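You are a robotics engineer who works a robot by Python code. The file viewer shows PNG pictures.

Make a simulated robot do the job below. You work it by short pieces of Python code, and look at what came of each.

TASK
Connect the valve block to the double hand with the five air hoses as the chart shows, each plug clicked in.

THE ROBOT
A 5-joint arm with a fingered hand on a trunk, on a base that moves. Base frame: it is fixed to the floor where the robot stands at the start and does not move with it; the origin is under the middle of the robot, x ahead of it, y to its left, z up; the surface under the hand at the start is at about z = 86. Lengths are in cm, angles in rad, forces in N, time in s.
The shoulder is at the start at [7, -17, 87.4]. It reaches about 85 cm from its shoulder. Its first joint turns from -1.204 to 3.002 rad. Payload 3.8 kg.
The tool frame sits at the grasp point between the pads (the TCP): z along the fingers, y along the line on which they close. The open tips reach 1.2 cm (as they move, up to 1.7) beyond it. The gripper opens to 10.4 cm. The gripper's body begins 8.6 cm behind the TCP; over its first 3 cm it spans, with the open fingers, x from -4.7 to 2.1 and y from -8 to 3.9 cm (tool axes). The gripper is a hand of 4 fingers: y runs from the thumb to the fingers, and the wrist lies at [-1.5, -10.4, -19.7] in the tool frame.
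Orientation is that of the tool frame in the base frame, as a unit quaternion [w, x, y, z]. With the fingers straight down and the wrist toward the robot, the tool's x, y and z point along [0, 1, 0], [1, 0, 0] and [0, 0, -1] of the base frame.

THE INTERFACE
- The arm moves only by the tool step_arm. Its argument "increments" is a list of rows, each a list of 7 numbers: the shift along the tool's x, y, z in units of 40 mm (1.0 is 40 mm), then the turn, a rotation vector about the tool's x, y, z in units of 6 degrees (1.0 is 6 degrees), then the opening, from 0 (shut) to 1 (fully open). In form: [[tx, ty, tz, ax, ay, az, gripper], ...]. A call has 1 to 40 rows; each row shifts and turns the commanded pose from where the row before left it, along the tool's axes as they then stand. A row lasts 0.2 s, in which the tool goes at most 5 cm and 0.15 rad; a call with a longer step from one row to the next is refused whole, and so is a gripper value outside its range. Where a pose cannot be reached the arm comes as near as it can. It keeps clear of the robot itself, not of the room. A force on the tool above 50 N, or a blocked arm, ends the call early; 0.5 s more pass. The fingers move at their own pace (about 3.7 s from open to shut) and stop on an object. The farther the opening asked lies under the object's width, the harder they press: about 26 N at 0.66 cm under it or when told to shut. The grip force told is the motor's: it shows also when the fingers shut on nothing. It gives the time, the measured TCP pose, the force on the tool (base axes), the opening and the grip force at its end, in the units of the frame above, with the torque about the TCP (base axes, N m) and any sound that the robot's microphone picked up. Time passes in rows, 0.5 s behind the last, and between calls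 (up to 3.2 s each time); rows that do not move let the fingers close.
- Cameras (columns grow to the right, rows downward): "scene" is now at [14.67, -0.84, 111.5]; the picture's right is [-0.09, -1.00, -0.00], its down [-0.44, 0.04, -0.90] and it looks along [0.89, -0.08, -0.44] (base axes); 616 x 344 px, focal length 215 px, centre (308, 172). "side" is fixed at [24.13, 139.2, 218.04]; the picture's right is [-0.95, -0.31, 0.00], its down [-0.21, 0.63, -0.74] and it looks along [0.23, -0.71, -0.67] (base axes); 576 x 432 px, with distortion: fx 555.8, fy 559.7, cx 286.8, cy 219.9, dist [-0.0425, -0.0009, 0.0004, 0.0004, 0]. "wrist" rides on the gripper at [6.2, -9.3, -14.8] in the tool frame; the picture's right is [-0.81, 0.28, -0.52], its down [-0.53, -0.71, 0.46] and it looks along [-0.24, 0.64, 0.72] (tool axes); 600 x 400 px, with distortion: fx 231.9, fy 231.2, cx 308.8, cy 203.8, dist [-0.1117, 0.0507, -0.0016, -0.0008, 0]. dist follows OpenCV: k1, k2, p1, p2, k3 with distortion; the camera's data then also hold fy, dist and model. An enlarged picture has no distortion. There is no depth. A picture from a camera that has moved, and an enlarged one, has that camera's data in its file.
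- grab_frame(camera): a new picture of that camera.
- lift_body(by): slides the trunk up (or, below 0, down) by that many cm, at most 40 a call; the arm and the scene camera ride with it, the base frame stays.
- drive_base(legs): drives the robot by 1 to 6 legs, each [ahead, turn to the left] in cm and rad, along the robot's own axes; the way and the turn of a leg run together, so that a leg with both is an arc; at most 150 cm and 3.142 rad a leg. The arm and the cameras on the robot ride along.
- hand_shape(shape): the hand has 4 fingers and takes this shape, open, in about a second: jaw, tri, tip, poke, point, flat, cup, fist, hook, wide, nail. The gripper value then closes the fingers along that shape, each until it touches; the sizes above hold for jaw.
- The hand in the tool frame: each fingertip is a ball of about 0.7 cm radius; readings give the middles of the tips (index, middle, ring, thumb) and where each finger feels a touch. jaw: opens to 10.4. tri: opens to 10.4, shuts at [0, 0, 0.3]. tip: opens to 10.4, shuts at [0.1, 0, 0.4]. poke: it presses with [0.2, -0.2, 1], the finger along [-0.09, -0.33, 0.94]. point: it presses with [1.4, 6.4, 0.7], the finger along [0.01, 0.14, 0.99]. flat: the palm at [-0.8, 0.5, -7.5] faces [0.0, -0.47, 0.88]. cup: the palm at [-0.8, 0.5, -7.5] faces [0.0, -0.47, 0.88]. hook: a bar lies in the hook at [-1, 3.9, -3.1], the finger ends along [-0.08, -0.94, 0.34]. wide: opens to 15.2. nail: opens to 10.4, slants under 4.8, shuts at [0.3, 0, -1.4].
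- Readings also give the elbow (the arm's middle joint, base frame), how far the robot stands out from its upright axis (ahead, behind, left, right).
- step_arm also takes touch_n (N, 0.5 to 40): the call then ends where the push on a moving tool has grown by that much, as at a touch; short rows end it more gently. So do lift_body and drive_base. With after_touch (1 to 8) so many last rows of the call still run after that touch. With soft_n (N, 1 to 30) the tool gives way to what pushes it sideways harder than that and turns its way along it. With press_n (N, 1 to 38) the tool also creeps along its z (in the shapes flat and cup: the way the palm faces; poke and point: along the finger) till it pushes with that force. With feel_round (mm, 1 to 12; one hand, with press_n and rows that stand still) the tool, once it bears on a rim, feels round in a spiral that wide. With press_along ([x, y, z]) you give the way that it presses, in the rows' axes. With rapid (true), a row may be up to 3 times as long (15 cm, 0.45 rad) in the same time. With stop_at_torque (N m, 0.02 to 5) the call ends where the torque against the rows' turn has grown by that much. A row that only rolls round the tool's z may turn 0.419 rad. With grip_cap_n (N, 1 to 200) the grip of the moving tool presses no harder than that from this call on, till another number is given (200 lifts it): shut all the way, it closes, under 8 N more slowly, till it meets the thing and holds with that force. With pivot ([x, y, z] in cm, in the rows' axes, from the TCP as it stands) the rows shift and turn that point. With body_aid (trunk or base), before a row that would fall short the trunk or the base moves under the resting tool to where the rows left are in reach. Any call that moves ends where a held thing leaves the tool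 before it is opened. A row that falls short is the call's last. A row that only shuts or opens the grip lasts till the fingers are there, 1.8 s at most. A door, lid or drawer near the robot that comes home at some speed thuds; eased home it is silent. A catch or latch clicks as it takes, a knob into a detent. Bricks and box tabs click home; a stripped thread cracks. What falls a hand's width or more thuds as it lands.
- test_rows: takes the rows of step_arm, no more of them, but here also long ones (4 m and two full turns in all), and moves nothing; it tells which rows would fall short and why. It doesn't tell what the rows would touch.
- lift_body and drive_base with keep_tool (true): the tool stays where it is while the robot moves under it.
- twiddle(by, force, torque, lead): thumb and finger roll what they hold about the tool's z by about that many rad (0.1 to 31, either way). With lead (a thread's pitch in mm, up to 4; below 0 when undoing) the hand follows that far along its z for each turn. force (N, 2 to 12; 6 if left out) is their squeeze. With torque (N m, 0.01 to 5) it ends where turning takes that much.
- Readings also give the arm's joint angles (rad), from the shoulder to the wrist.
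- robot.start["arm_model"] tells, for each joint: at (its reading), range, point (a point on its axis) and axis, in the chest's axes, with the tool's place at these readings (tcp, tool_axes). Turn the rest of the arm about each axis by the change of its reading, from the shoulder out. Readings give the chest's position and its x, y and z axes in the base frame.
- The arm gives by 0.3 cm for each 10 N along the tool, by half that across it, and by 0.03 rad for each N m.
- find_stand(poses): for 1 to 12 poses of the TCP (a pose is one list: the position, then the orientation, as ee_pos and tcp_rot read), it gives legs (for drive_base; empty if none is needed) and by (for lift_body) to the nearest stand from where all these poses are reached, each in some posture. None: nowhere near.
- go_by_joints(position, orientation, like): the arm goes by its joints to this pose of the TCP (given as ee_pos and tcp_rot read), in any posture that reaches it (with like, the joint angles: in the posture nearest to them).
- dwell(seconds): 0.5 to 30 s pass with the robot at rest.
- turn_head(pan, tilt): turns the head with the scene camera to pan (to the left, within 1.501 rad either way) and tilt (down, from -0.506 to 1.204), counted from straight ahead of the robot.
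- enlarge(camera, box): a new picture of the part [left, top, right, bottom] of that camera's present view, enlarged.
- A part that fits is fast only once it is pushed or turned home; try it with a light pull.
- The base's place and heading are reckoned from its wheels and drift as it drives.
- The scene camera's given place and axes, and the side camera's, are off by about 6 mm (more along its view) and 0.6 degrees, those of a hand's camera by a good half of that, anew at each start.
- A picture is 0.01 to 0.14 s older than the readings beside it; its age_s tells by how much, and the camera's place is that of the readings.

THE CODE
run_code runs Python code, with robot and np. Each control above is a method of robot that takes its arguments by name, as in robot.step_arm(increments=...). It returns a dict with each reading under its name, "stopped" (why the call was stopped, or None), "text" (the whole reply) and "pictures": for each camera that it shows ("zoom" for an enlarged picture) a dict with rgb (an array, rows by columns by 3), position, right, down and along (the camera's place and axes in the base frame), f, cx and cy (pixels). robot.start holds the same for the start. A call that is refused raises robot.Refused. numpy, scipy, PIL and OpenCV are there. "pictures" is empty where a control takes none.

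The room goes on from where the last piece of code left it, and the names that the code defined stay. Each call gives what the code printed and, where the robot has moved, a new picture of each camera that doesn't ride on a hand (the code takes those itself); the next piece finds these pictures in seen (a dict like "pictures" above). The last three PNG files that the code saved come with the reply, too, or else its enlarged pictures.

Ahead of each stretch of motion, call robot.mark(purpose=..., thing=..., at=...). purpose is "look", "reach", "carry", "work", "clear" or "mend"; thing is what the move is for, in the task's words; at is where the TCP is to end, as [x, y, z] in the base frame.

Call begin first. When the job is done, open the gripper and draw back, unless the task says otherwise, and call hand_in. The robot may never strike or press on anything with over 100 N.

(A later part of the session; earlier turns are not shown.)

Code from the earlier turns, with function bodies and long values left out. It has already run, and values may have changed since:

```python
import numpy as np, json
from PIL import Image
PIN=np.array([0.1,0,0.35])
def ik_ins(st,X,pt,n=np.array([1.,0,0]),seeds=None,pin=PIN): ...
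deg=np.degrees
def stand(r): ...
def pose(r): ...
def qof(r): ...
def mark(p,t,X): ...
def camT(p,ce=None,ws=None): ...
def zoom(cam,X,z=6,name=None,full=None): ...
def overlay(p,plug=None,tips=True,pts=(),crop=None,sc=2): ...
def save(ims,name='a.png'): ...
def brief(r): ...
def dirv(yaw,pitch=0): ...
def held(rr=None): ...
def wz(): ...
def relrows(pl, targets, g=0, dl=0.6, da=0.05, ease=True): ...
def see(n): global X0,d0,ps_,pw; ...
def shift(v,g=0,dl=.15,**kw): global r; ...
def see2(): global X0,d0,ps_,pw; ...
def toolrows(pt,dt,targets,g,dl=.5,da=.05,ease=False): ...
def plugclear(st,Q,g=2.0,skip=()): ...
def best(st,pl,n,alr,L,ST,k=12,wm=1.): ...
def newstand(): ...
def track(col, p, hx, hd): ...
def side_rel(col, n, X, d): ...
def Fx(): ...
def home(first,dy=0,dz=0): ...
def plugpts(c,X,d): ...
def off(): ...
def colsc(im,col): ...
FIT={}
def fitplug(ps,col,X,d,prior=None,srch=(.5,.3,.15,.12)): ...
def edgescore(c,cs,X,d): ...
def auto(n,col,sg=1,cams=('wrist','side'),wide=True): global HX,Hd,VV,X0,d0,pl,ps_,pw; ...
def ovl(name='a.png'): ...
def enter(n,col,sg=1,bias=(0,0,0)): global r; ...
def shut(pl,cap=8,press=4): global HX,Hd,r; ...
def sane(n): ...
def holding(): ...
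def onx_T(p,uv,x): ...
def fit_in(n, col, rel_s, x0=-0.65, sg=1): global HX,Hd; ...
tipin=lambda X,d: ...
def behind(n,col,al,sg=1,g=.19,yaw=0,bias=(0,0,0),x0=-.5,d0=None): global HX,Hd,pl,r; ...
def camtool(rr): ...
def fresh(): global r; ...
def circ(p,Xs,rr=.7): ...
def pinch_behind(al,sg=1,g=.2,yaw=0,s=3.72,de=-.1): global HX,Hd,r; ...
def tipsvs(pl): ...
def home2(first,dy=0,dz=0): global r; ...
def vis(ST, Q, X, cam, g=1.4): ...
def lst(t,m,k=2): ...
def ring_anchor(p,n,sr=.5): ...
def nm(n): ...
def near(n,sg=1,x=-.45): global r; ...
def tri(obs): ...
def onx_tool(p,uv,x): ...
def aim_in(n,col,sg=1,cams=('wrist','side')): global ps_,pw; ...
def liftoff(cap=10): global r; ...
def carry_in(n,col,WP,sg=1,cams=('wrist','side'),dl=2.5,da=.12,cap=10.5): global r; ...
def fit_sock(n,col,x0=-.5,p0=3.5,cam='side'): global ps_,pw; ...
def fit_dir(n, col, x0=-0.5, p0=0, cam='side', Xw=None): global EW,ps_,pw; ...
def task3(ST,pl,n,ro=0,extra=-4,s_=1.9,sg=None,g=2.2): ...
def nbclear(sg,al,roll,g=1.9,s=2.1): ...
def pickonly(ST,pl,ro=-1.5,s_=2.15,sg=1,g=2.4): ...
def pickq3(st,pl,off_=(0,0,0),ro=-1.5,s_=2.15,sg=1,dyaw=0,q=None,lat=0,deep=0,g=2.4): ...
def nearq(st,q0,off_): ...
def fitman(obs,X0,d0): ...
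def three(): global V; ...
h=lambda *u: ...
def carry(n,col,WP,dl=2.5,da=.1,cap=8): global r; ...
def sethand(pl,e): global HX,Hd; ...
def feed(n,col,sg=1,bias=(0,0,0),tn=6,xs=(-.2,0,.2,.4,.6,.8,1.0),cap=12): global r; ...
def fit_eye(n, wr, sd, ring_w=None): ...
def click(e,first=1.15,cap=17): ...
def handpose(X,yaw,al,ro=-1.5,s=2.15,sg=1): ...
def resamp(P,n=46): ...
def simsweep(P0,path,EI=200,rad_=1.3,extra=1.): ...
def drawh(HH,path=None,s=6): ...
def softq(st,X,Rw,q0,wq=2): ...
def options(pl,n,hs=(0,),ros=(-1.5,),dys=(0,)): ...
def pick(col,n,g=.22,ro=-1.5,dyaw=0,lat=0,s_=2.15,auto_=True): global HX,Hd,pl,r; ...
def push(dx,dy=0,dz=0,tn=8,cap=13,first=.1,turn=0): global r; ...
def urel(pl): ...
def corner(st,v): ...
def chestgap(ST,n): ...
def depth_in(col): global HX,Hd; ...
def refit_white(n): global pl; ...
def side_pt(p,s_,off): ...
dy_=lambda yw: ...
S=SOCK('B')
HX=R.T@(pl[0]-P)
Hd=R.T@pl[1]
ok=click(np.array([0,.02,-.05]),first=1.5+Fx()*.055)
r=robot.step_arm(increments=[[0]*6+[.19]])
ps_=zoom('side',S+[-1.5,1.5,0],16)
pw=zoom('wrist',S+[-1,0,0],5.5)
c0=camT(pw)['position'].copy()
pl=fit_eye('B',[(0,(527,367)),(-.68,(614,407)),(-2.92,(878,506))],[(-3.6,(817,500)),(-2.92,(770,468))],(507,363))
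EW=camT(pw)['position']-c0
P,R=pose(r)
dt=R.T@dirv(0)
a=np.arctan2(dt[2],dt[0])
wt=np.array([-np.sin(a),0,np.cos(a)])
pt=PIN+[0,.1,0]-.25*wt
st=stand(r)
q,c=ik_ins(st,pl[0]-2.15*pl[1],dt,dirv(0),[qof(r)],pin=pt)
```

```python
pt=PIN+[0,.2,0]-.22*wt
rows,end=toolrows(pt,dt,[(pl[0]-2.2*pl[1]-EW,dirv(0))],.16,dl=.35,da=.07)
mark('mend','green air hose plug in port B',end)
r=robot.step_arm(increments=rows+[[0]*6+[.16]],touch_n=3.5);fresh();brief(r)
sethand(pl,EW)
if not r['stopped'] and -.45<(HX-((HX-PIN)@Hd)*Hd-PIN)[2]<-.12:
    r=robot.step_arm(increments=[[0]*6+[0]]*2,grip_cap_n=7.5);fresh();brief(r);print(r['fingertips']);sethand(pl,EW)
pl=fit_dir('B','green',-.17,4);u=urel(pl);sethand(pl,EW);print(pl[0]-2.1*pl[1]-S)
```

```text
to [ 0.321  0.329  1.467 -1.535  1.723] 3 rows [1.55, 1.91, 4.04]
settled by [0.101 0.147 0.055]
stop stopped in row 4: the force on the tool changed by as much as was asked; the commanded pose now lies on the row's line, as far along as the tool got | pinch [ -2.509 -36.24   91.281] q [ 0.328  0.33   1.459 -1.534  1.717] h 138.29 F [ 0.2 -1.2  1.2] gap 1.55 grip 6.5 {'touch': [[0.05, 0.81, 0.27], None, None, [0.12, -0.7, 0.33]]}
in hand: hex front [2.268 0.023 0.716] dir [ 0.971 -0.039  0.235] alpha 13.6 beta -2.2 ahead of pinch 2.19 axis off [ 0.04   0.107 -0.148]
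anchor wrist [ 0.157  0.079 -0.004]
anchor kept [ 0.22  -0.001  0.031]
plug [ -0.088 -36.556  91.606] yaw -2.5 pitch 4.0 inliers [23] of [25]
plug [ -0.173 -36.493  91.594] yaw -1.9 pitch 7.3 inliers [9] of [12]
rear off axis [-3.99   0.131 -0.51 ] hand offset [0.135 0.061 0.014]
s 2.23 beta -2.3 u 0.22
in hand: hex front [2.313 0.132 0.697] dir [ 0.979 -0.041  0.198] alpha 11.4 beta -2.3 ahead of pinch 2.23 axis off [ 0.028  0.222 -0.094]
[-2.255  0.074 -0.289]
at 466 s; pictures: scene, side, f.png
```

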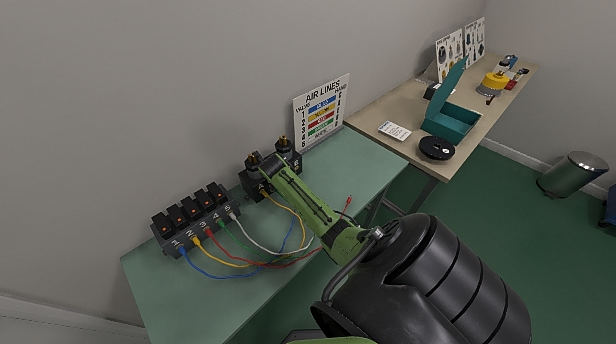

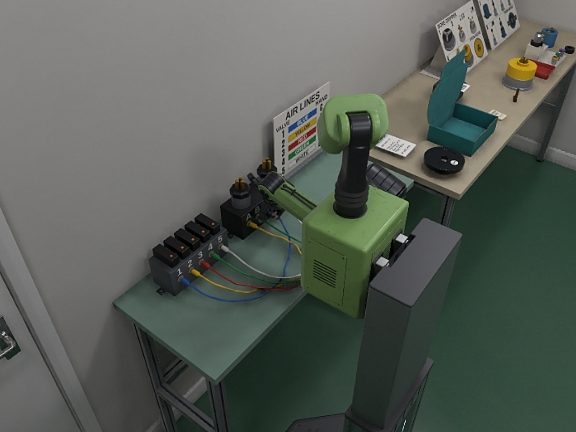

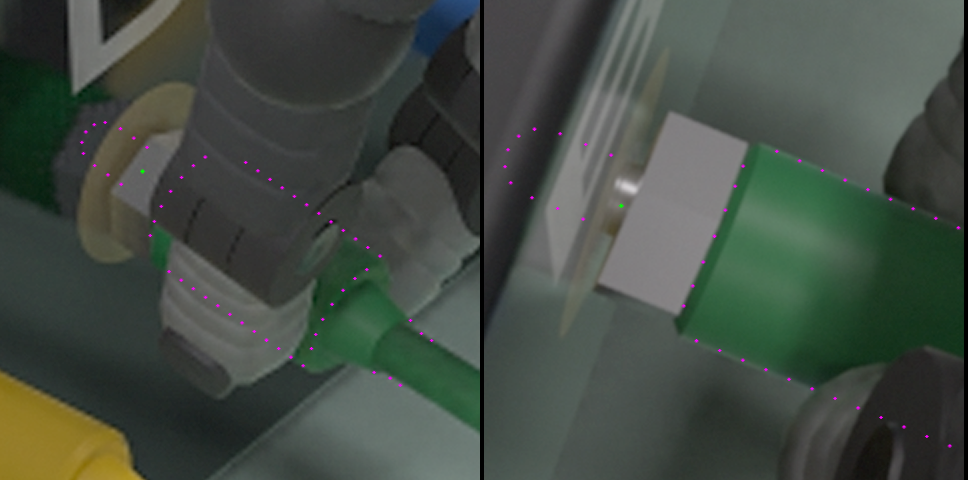

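```python
P,R=pose(r);v=R@wt*.15
X,d=held();rows,end=relrows((X,d),[(X+v,d)],g=.19,dl=.3,ease=False)
r=robot.step_arm(increments=[[0]*6+[.19]]+rows+[[0]*6+[.19]]+[[0]*6+[0]]*2,grip_cap_n=7.5);fresh();brief(r);print(r['fingertips'])
pl=fit_dir('B','green',-.17,4);u=urel(pl);sethand(pl,EW);print(pl[0]-2.1*pl[1]-S)
```

```text
to [ 0.327  0.328  1.456 -1.53   1.718] 1 rows [1.68, 2.02, 3.84]
settled by [-0.005  0.122 -0.019]
stop  | pinch [ -2.511 -36.141  91.078] q [ 0.323  0.329  1.459 -1.528  1.722] h 138.3 F [ 1.3 -2.1 -0.3] gap 0.89 grip 7.2 {'mean force': [0.3, -0.28, 0.01], 'touch': [[0.02, 0.81, 0.32], None, None, [0.07, -0.75, 0.14]]}
[[0.06, 1.24, 0.39], [-0.83, -0.29, -5.78], [-2.53, -0.54, -6.44], [0.07, -1.13, 0.28]]
anchor wrist [0.194 0.052 0.004]
anchor kept [ 0.22  -0.001  0.031]
plug [ -0.103 -36.543  91.606] yaw 0.3 pitch 4.0 inliers [24] of [27]
plug [ -0.17  -36.5    91.607] yaw 0.2 pitch 3.4 inliers [7] of [9]
rear off axis [-4.013 -0.01  -0.236] hand offset [0.154 0.04  0.019]
s 2.21 beta -2.8 u 0.43
in hand: hex front [2.373 0.142 0.478] dir [ 0.961 -0.05   0.272] alpha 15.8 beta -2.8 ahead of pinch 2.21 axis off [ 0.147  0.252 -0.473]
[-2.266 -0.005 -0.134]
at 469 s; pictures: scene, side, f.png
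```

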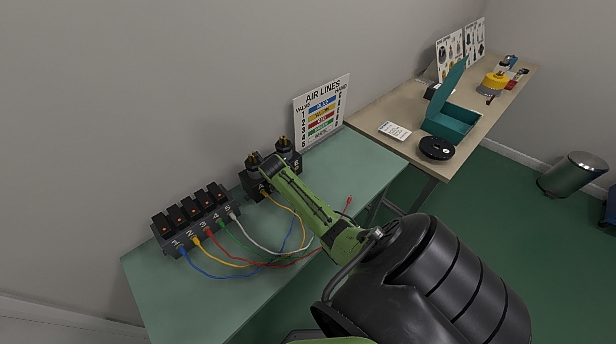

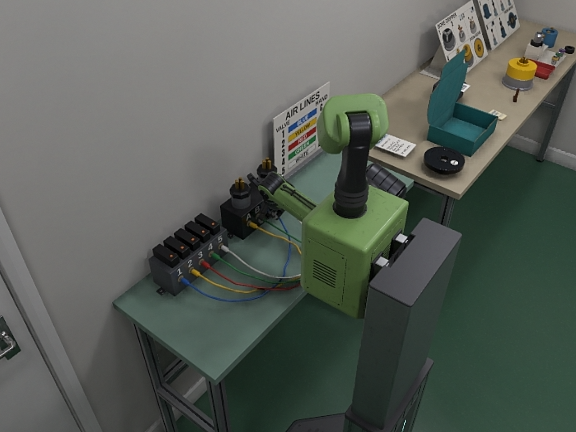

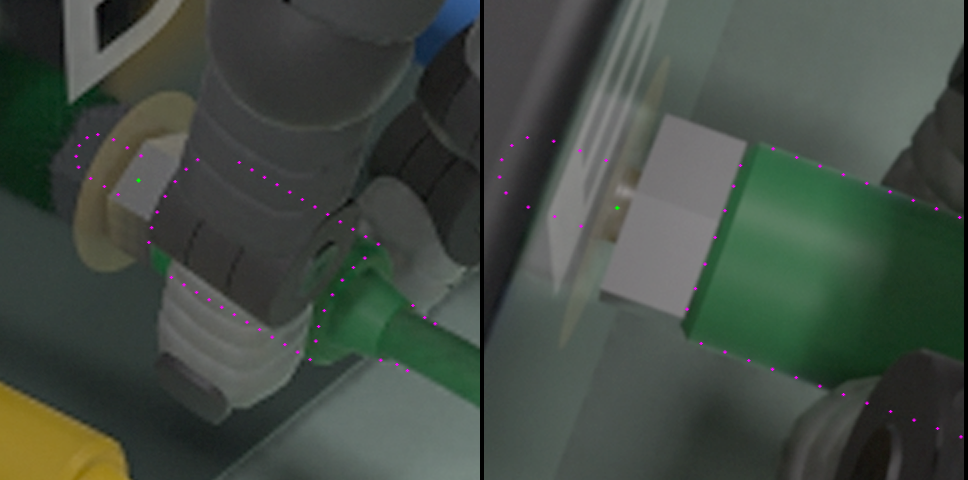

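```python
mark('mend','green air hose plug in port B',pose(r)[0]+[-.65,0,.1])
shift([-.62,0,.1],dl=.16,touch_n=7,hold=1);fresh();brief(r);print(r['fingertips'])
X,d=held();print(X+EW)
pl=fit_dir('B','green',float((X+EW)[0]),2);u=urel(pl);sethand(pl,EW);print(pl[0]-2.1*pl[1]-S)
```

```text
to [ 0.303  0.333  1.49  -1.54   1.727] 4 rows [1.88, 2.23, 4.0]
stop  | pinch [ -3.13  -36.097  90.997] q [ 0.304  0.332  1.485 -1.539  1.724] h 138.23 F [3.7 1.1 0.7] gap 0.85 grip 7.4 {'touch': [[0.32, 0.79, -0.11], None, None, [0.27, -0.44, -0.12]]}
settled by [0.042 0.062 0.018]
stop  | pinch [ -3.088 -36.035  91.015] q [ 0.304  0.331  1.485 -1.539  1.726] h 138.23 F [3.7 1.1 0.7] gap 0.85 grip 7.4 {'touch': [[0.32, 0.79, -0.11], None, None, [0.27, -0.44, -0.12]]}
[[0.07, 0.95, 0.42], [-0.95, -0.34, -5.86], [-2.53, -0.47, -6.57], [0.21, -1.03, 0.23]]
[ -0.747 -36.393  91.544]
anchor wrist [0.138 0.033 0.008]
plug [ -1.708 -36.624  91.592] yaw 4.8 pitch 2.0 inliers [8] of [9]
plug [ -0.747 -36.543  91.683] yaw 3.3 pitch -4.9 inliers [4] of [6]
rear off axis [-4.577 -0.262  0.397] hand offset [1.1   0.094 0.006]
s 1.14 beta -3.0 u 0.84
in hand: hex front [ 1.551  0.308 -0.027] dir [ 0.907 -0.052  0.417] alpha 24.7 beta -3.0 ahead of pinch 1.14 axis off [ 0.413  0.367 -0.853]
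[-2.836 -0.162  0.246]
at 471 s; pictures: scene, side, f.png
```

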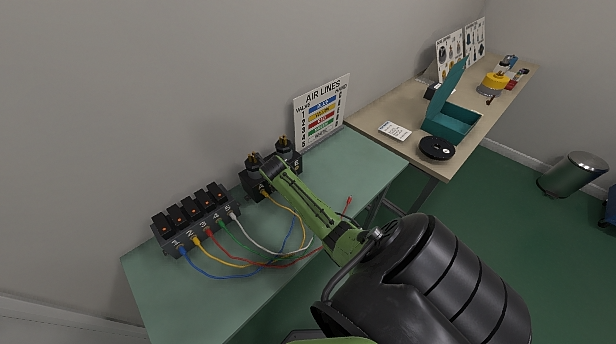

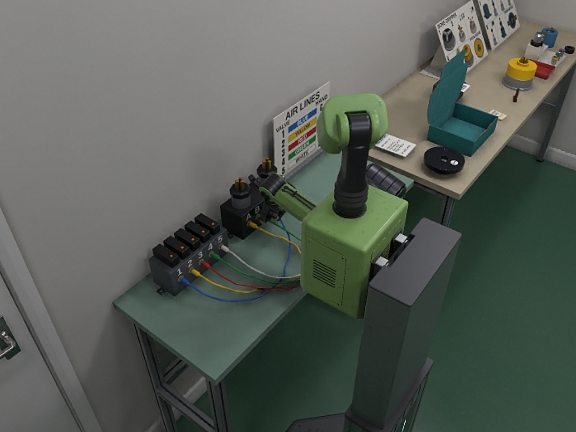

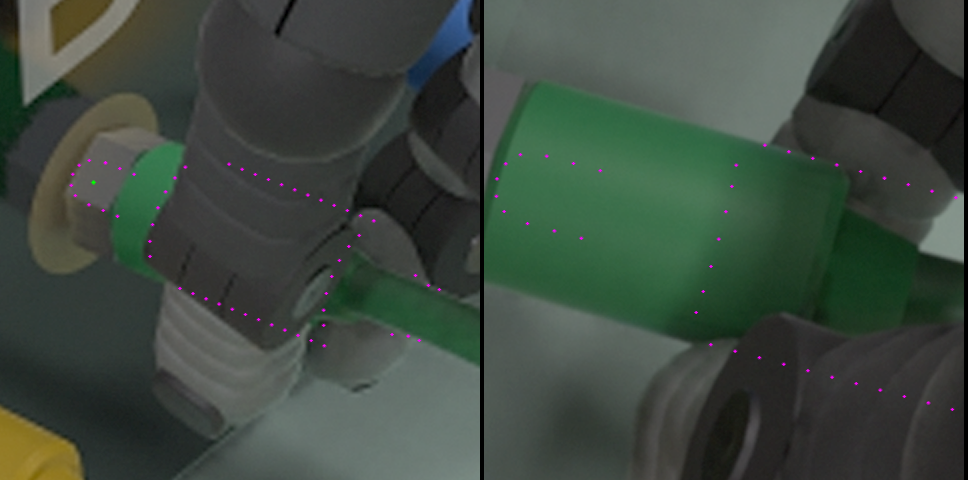

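```python
sethand((S-.17*dirv(0,2),dirv(0,2)),np.array([.14,.03,0]));see('B')
```

```text
in hand: hex front [2.971 0.188 0.563] dir [ 0.955 -0.039  0.293] alpha 17.0 beta -2.2 ahead of pinch 2.80 axis off [ 0.198  0.297 -0.606]
[ -0.31  -36.53   91.612] [ 0.999 -0.     0.035] None None
at 471 s; pictures: a.png, b.png
```

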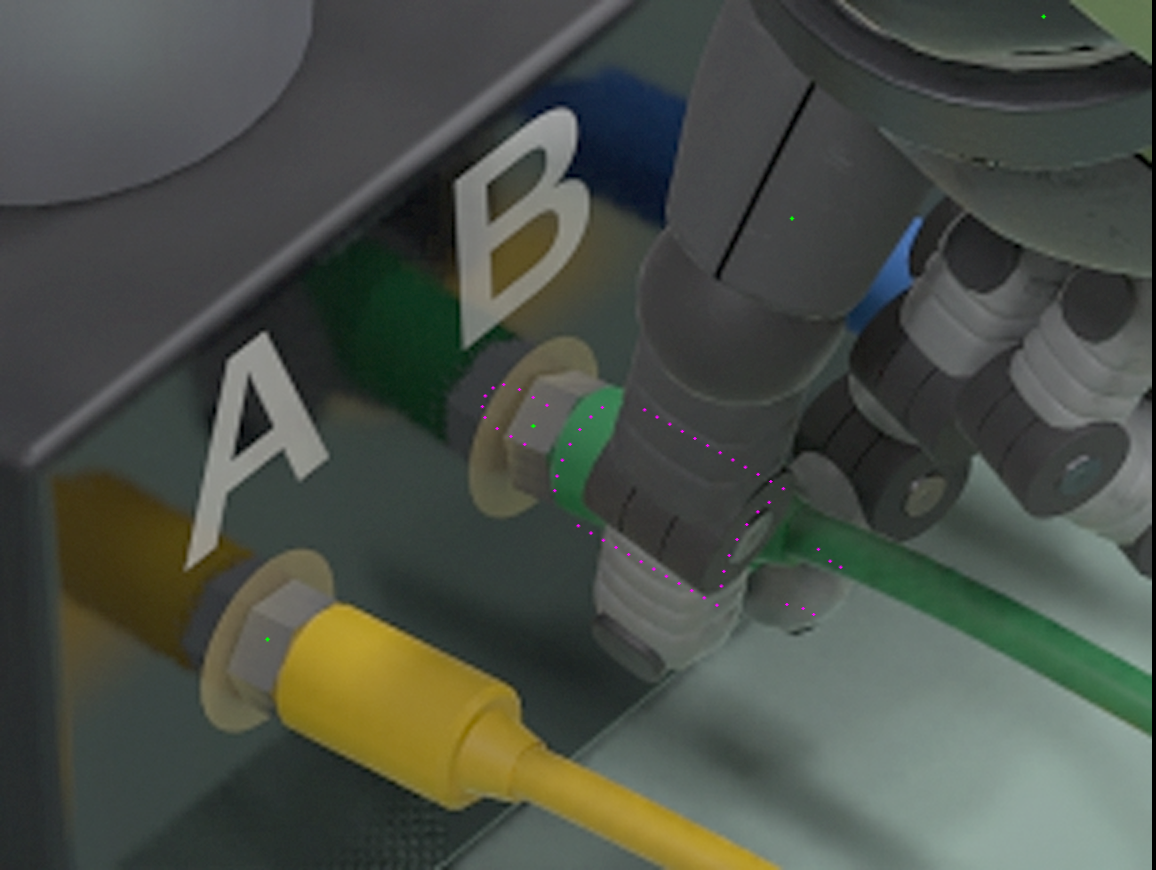

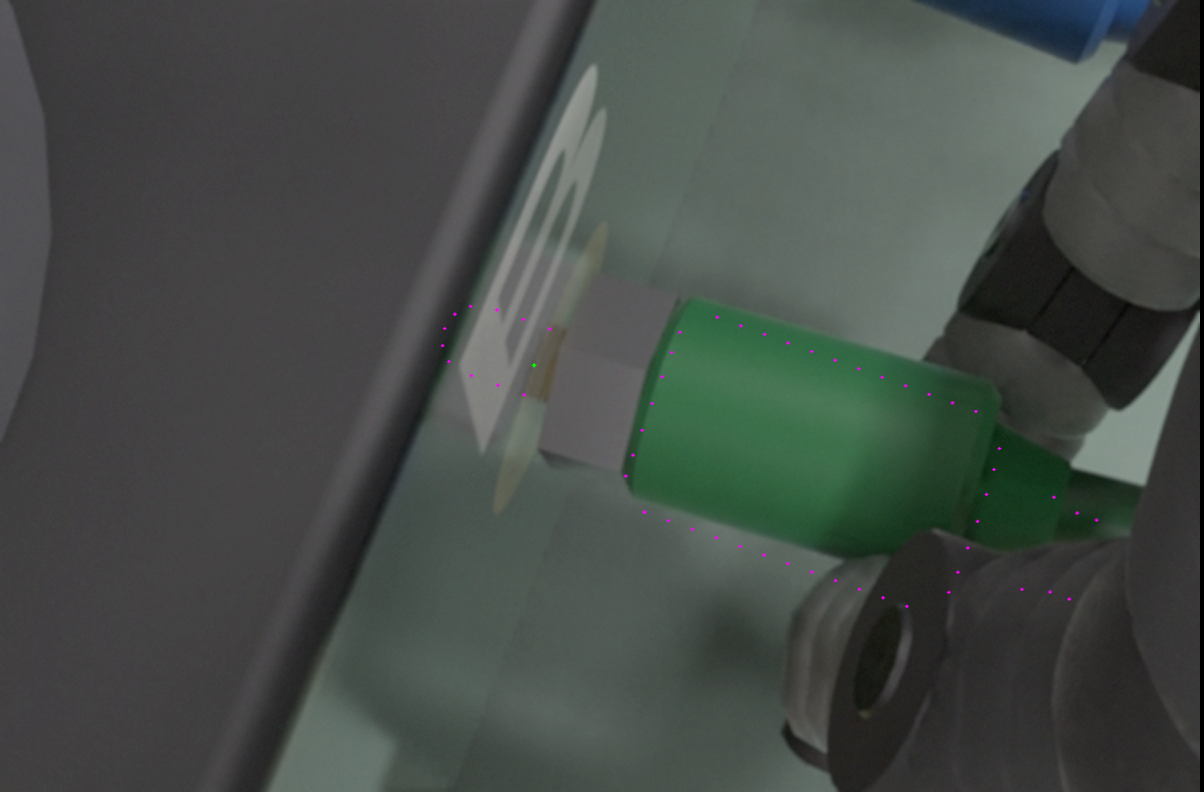

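```python
mark('mend','green air hose plug in port B',pose(r)[0]+[.66,-.2,.25])
r=robot.step_arm(increments=[[0]*6+[.19]]);fresh();brief(r)
pl=fit_dir('B','green',-.17,2);sethand(pl,EW)
P,R=pose(r);dt=R.T@dirv(0);pt=PIN+[0,.2,0]-.24*wt
assert FIT['n'][0]>4 and abs(pl[1][2])<.12 and np.linalg.norm(EW)<.4
rows,end=toolrows(pt,dt,[(pl[0]-2.15*pl[1]-EW,dirv(0))],.19,dl=.4,da=.07)
r=robot.step_arm(increments=rows+[[0]*6+[.19]]+[[0]*6+[0]]*2,grip_cap_n=7.5);fresh();brief(r);print(r['fingertips'])
pl=fit_dir('B','green',-.17,3);u=urel(pl);sethand(pl,EW);print(pl[0]-2.1*pl[1]-S)
```

```text
settled by [-0.08   0.062  0.002]
stop  | pinch [ -3.209 -35.949  91.219] q [ 0.301  0.333  1.494 -1.544  1.727] h 138.23 F [0.6 0.2 0.7] gap 1.75 grip 0.1 {'mean force': [0.87, -0.12, -0.73]}
anchor wrist [ 0.126 -0.048  0.025]
plug [ -0.146 -36.527  91.612] yaw 3.4 pitch 2.0 inliers [33] of [37]
plug [ -0.221 -36.512  91.624] yaw 2.7 pitch -1.5 inliers [13] of [13]
rear off axis [-4.066 -0.192  0.105] hand offset [ 0.054 -0.037  0.014]
in hand: hex front [3.061 0.281 0.786] dir [ 0.931 -0.063  0.36 ] alpha 21.2 beta -3.6 ahead of pinch 2.89 axis off [ 0.266  0.464 -0.607]
to [ 0.328  0.335  1.462 -1.539  1.717] 3 rows [1.77, 2.11, 4.03]
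settled by [-0.004 -0.014 -0.052]
stop  | pinch [ -2.454 -36.493  91.325] q [ 0.329  0.335  1.455 -1.532  1.719] h 138.23 F [ 0.1  0.5 -1. ] gap 0.97 grip 7.9 {'mean force': [0.11, 0.64, 0.16], 'touch': [[0.01, 0.76, 0.3], None, None, [0.14, -0.7, 0.24]]}
[[0.12, 1.21, 0.43], [-0.73, -0.3, -5.73], [-2.44, -0.66, -6.37], [-0.01, -1.29, 0.26]]
anchor wrist [ 0.178  0.096 -0.006]
anchor kept [ 0.126 -0.048  0.025]
plug [ -0.183 -36.716  91.609] yaw 4.4 pitch 3.0 inliers [24] of [26]
plug [ -0.175 -36.512  91.621] yaw 3.6 pitch -1.0 inliers [8] of [12]
rear off axis [-4.016 -0.253  0.071] hand offset [ 0.137  0.147 -0.012]
s 2.12 beta -4.7 u 0.40
in hand: hex front [ 2.239 -0.01   0.716] dir [ 0.93  -0.082  0.358] alpha 21.1 beta -4.7 ahead of pinch 2.12 axis off [ 0.166  0.164 -0.394]
[-2.27  -0.144  0.04 ]
at 475 s; pictures: scene, side, f.png
```

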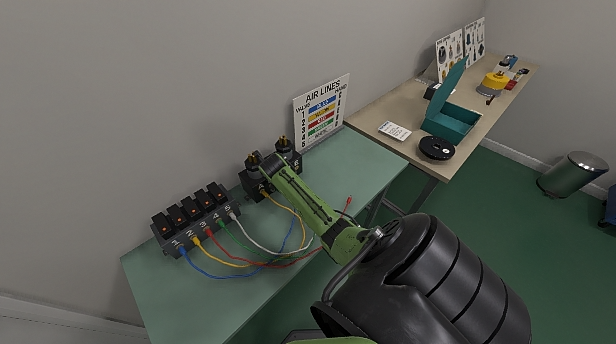

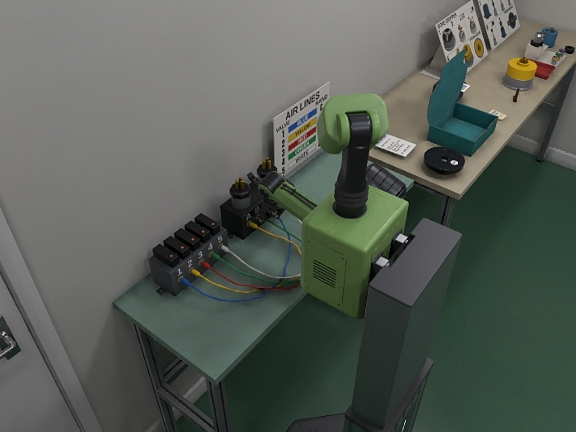

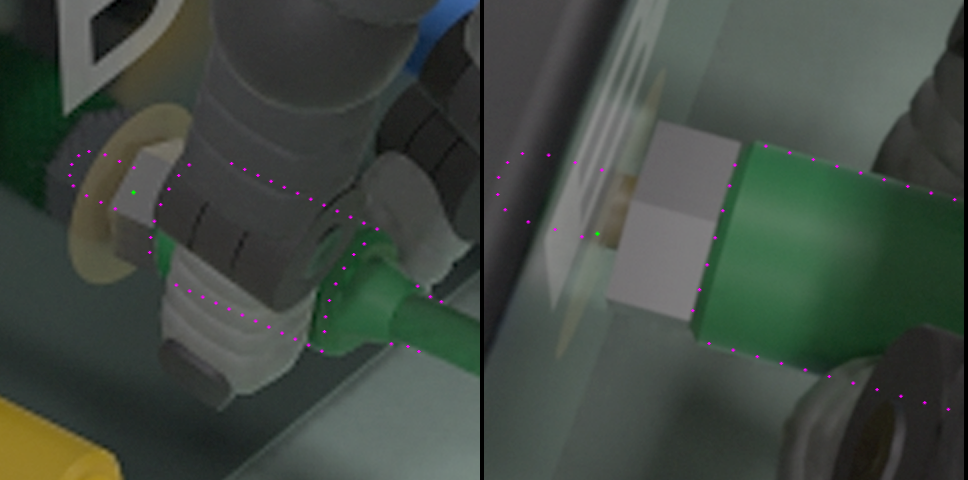

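```python
mark('work','green air hose plug into port B',pose(r)[0]+[.5,.15,0])
push(1.2,.17,-.02,tn=20,cap=16,first=.1);print(r.get('heard'))
see('B')
```

```text
to [ 0.369  0.325  1.399 -1.515  1.709] 11 rows [0.48, 0.83, 3.07]
settled by [0.016 0.087 0.074]
stop  | pinch [ -1.899 -36.26   91.268] q [ 0.363  0.325  1.408 -1.533  1.708] h 138.29 F [-15.    0.9  -1.3] gap 0.84 grip 16.2 {'touch': [[0.1, 0.79, 0.29], None, None, [-0.16, -0.55, 0.22]]}
[[0.12, 1.21, 0.43], [-0.78, -0.23, -5.86], [-2.47, -0.37, -6.54], [-0.3, -1.17, 0.22]]
None
[  0.246 -36.436  91.548] [ 0.998  0.059 -0.03 ] None None
at 477 s; pictures: scene, side, a.png, b.png
```

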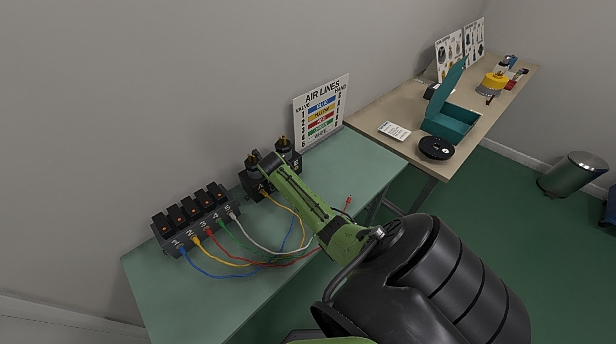

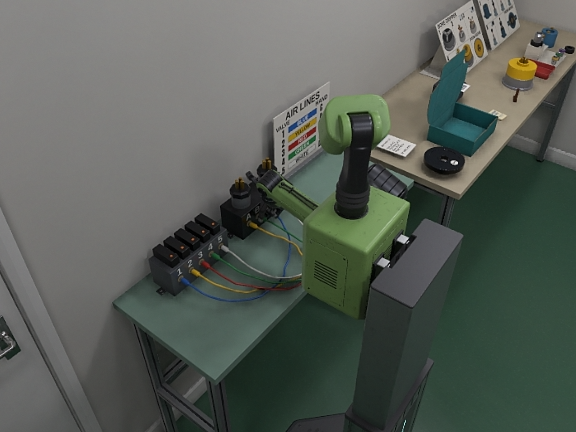

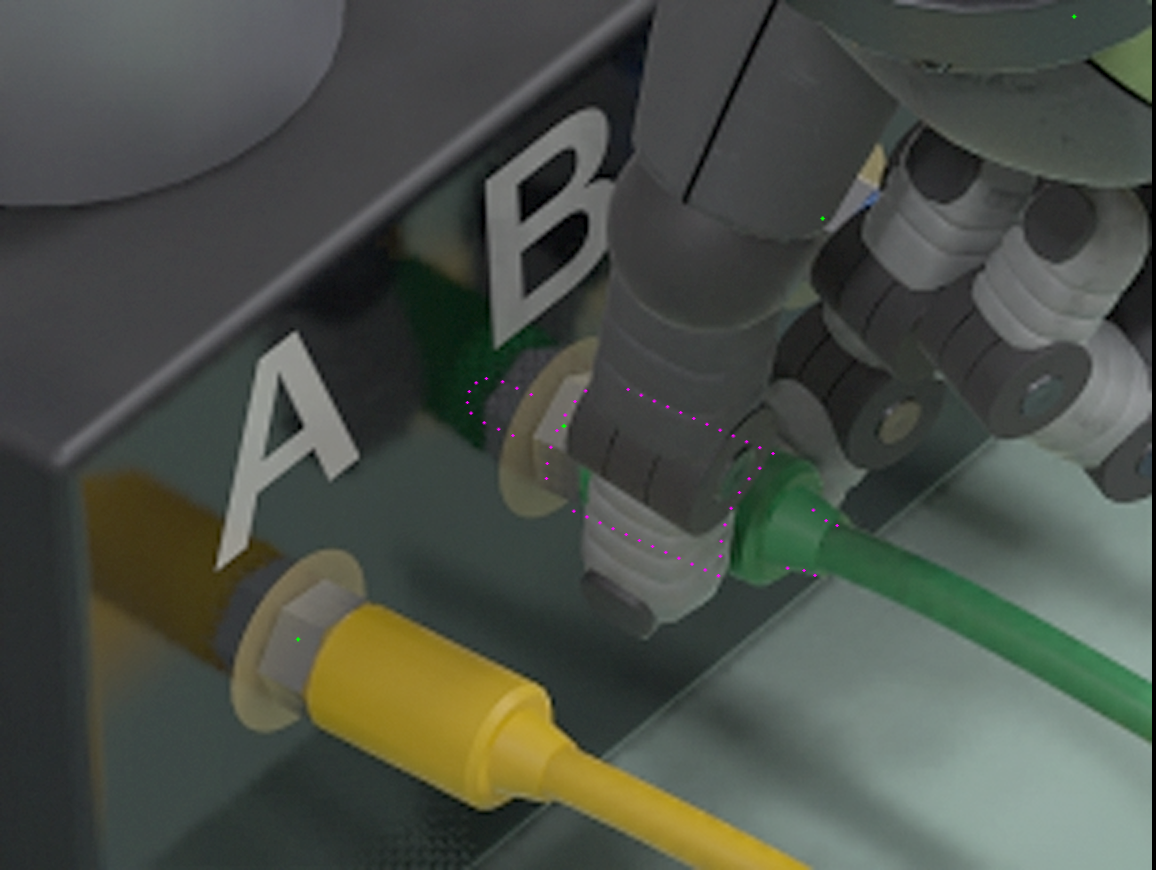

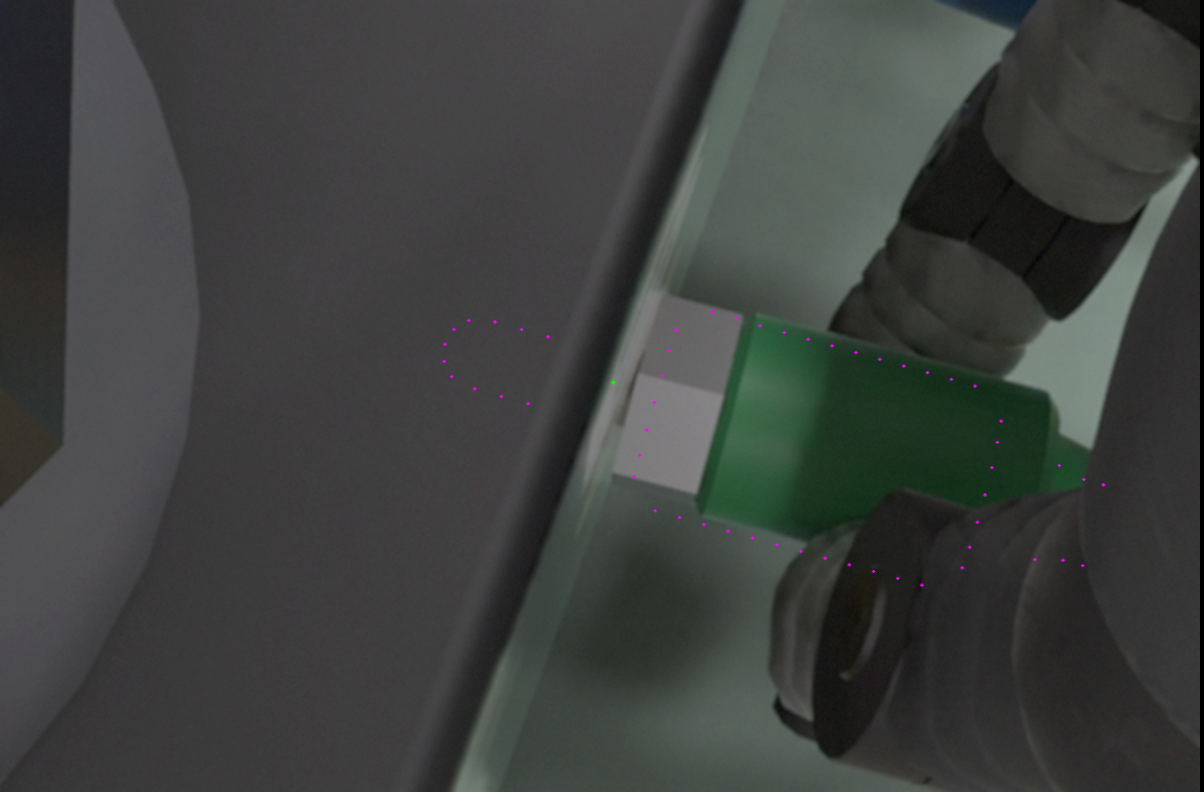

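```python
push(.22,.25,0,tn=8,cap=17,first=.06);print(r.get('heard'))
see('B')
```

```text
to [ 0.37   0.32   1.4   -1.532  1.707] 4 rows [0.99, 1.34, 3.17]
settled by [-0.134  0.217  0.072]
stop  | pinch [ -1.91  -36.131  91.198] q [ 0.364  0.321  1.409 -1.538  1.71 ] h 138.47 F [-16.9  -0.3  -0.3] gap 0.92 grip 17.2 {'touch': [[0.11, 0.76, 0.23], None, None, [-0.11, -0.58, 0.14]]}
[[0.12, 1.21, 0.43], [-0.78, -0.23, -5.86], [-2.47, -0.37, -6.54], [-0.17, -1.13, 0.22]]
None
[  0.235 -36.312  91.473] [ 0.998  0.058 -0.031] None None
at 479 s; pictures: scene, side, a.png, b.png
```

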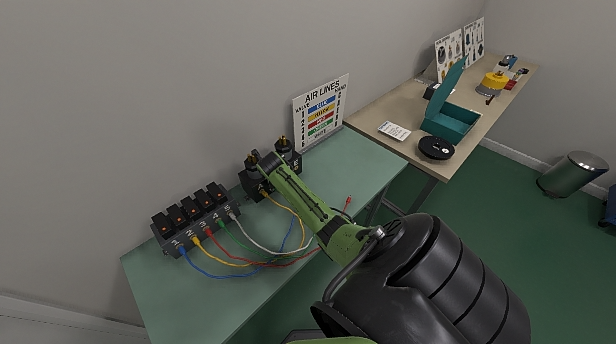

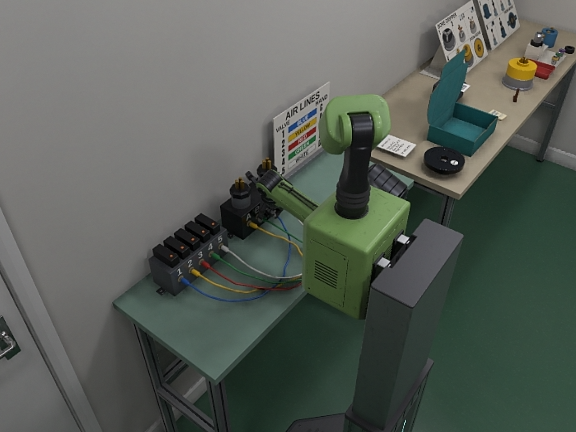

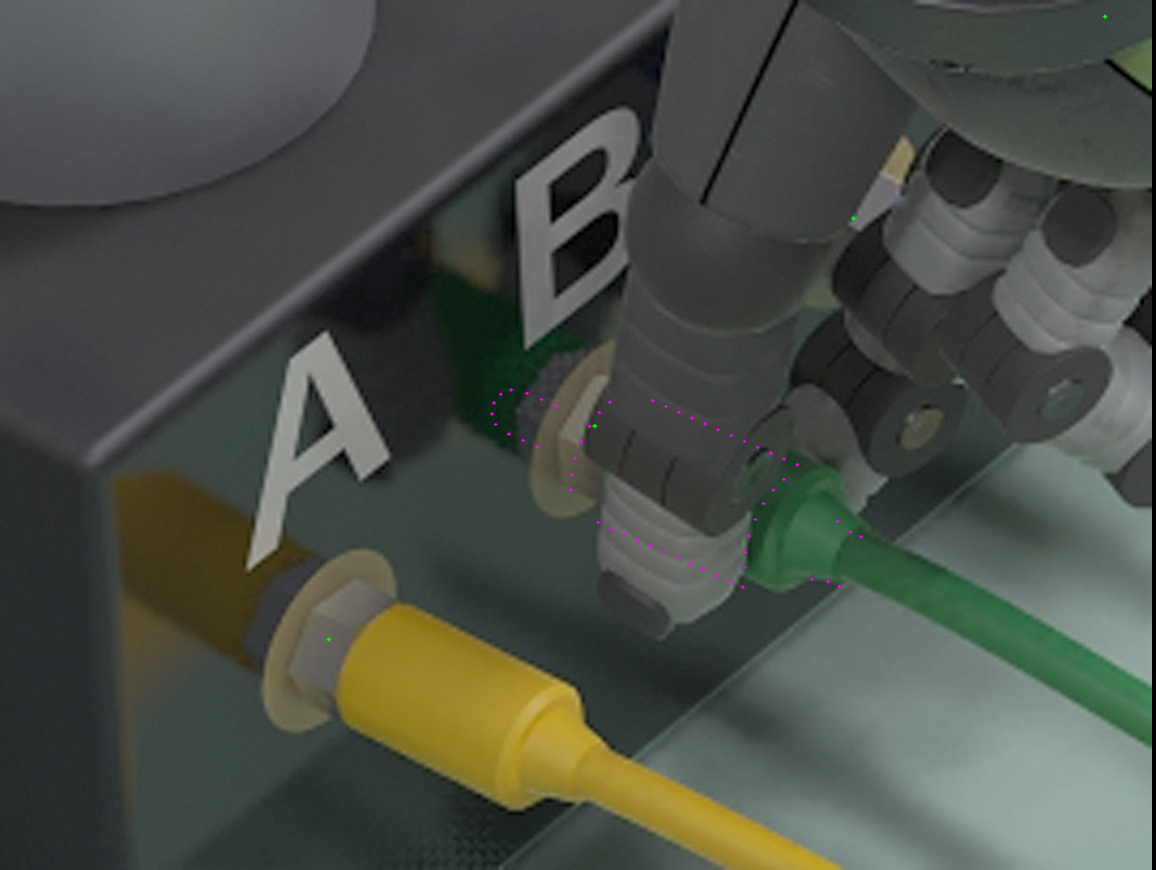

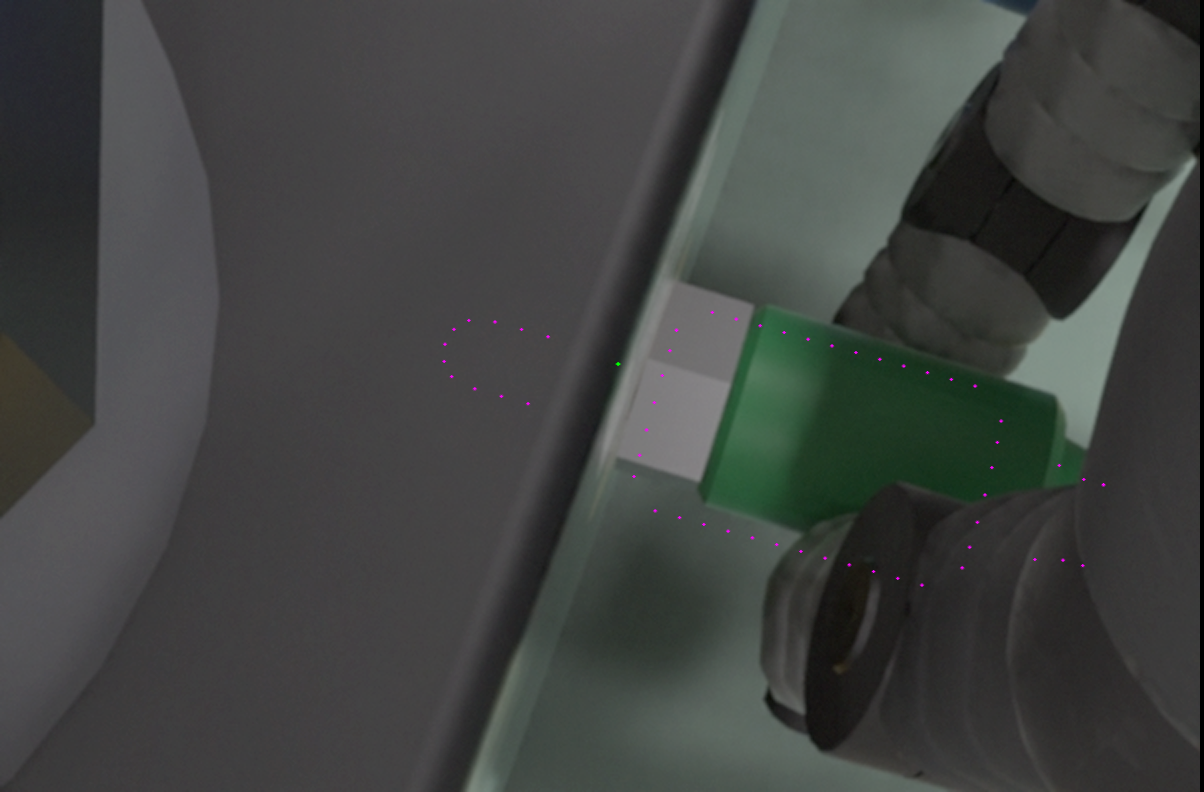

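```python
mark('work','green air hose plug in port B, pull check',pose(r)[0]+[-.6,0,0])
shift([-1.3,0,0],dl=.33,hold=1);fresh();print(r['fingertips'])
if holding() and abs(r['force'][2] if 'force' in r else 0)<5:
    shift([-.55,0,0],dl=.12,hold=1,touch_n=float(np.clip(12-Fx(),4,12)));fresh();brief(r);print(r['fingertips'])
see('B')
```

```text
to [ 0.321  0.329  1.47  -1.558  1.721] 4 rows [1.71, 2.06, 3.71]
stop  | pinch [ -2.262 -36.089  91.426] q [ 0.339  0.326  1.45  -1.541  1.71 ] h 138.29 F [-1.2  0.7 -2.7] gap 0.85 grip 17.0 {'touch': [[0.26, 0.87, 0.29], None, None, [0.13, -0.61, 0.11]]}
settled by [-0.033  0.094 -0.059]
[[0.12, 1.21, 0.43], [-0.78, -0.23, -5.86], [-2.47, -0.37, -6.54], [0.19, -1.0, 0.3]]
to [ 0.32   0.328  1.476 -1.549  1.715] 5 rows [1.65, 1.96, 3.86]
stop  | pinch [ -2.341 -36.012  91.357] q [ 0.326  0.33   1.468 -1.539  1.714] h 138.29 F [ 4.9 -0.1 -2.3] gap 0.81 grip 16.4 {'touch': [[0.18, 0.79, 0.26], None, None, [0.31, -0.64, 0.27]]}
settled by [-0.019  0.117  0.022]
stop  | pinch [ -2.361 -35.895  91.379] q [ 0.325  0.328  1.471 -1.541  1.717] h 138.29 F [ 4.9 -0.1 -2.3] gap 0.81 grip 16.4 {'touch': [[0.18, 0.79, 0.26], None, None, [0.31, -0.64, 0.27]]}
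[[0.12, 1.21, 0.43], [-0.78, -0.23, -5.86], [-2.47, -0.37, -6.54], [0.32, -1.14, 0.3]]
[ -0.218 -36.05   91.687] [ 0.998  0.068 -0.017] None None
at 481 s; pictures: scene, side, a.png, b.png
```

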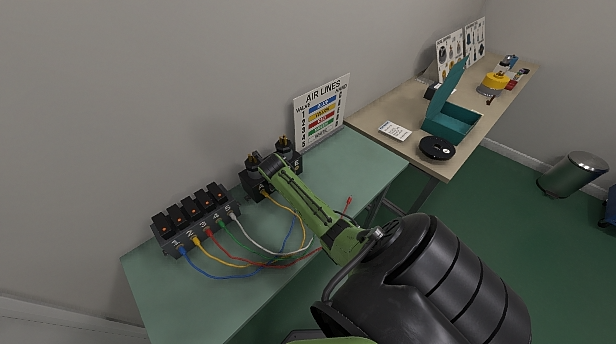

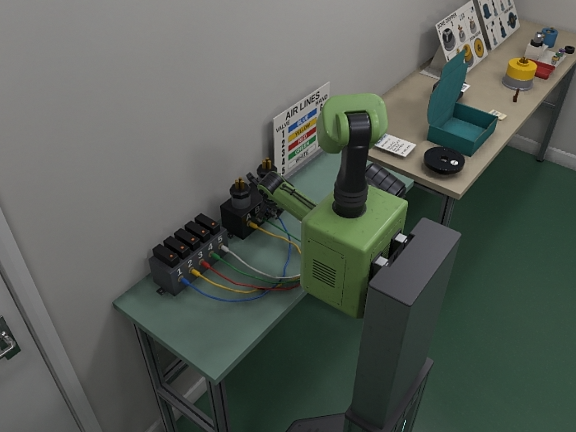

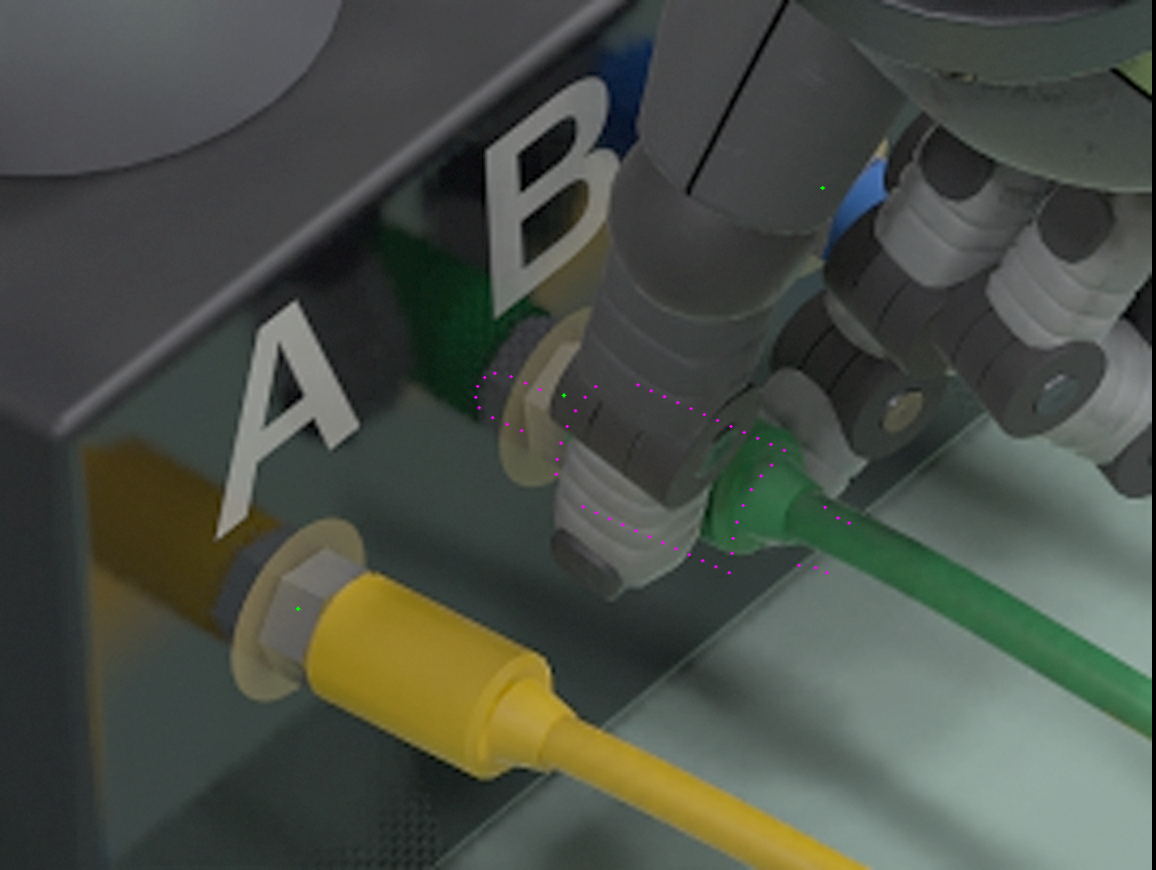

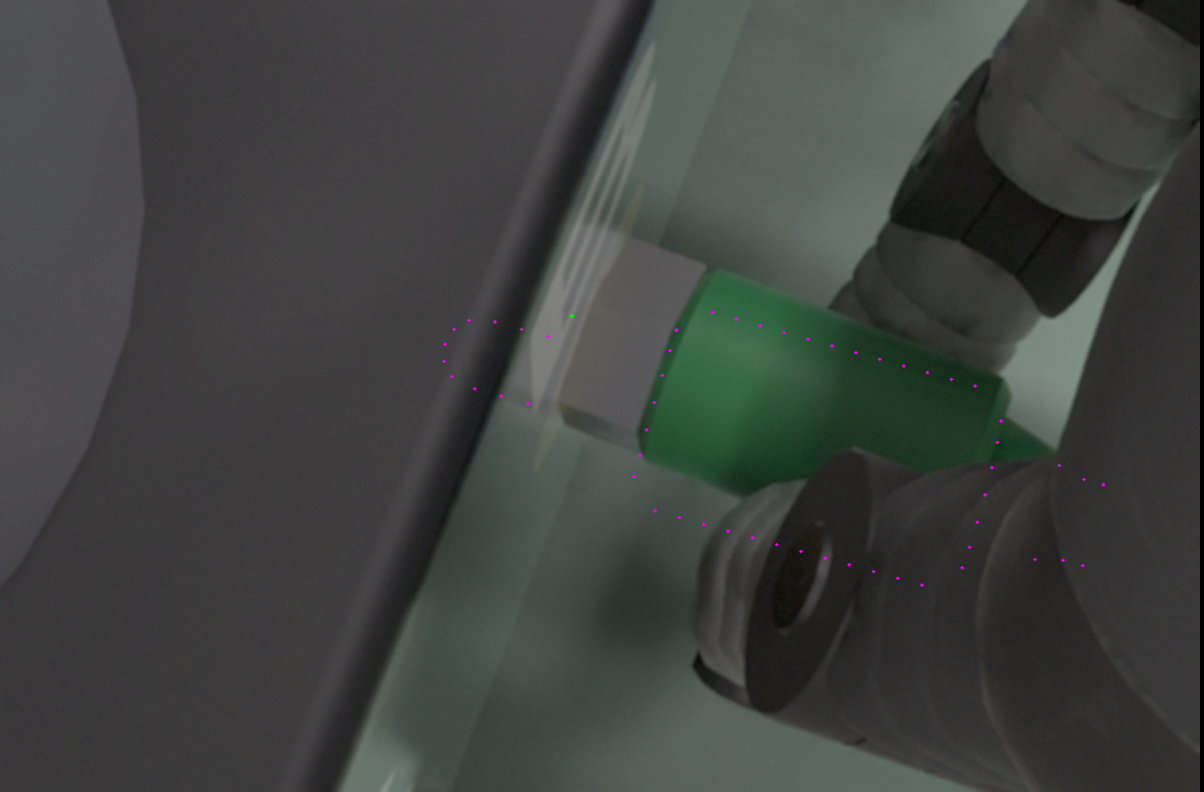

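```python
shift([-.62,-.06,-.08],dl=.12,hold=2,touch_n=9);fresh();brief(r);print(r['fingertips'])
see('B')
```

```text
to [ 0.305  0.333  1.496 -1.547  1.722] 6 rows [1.77, 2.11, 4.16]
stop  | pinch [ -2.687 -36.116  91.367] q [ 0.309  0.333  1.492 -1.543  1.717] h 138.33 F [9.6 1.  0.1] gap 0.81 grip 17.3 {'mean force': [10.2, -2.75, 0.08], 'touch': [[0.18, 0.6, 0.07], None, None, [0.51, -0.62, 0.19]]}
settled by [-0.145  0.163 -0.031]
stop  | pinch [ -2.832 -35.953  91.335] q [ 0.301  0.332  1.503 -1.542  1.721] h 138.33 F [9.6 1.  0.1] gap 0.81 grip 17.3 {'mean force': [10.2, -2.75, 0.08], 'touch': [[0.18, 0.6, 0.07], None, None, [0.51, -0.62, 0.19]]}
[[0.09, 0.99, 0.33], [-0.78, -0.23, -5.86], [-2.47, -0.37, -6.54], [0.35, -1.15, 0.39]]
[ -0.69  -36.094  91.654] [ 0.997  0.074 -0.013] None None
at 483 s; pictures: scene, side, a.png, b.png
```

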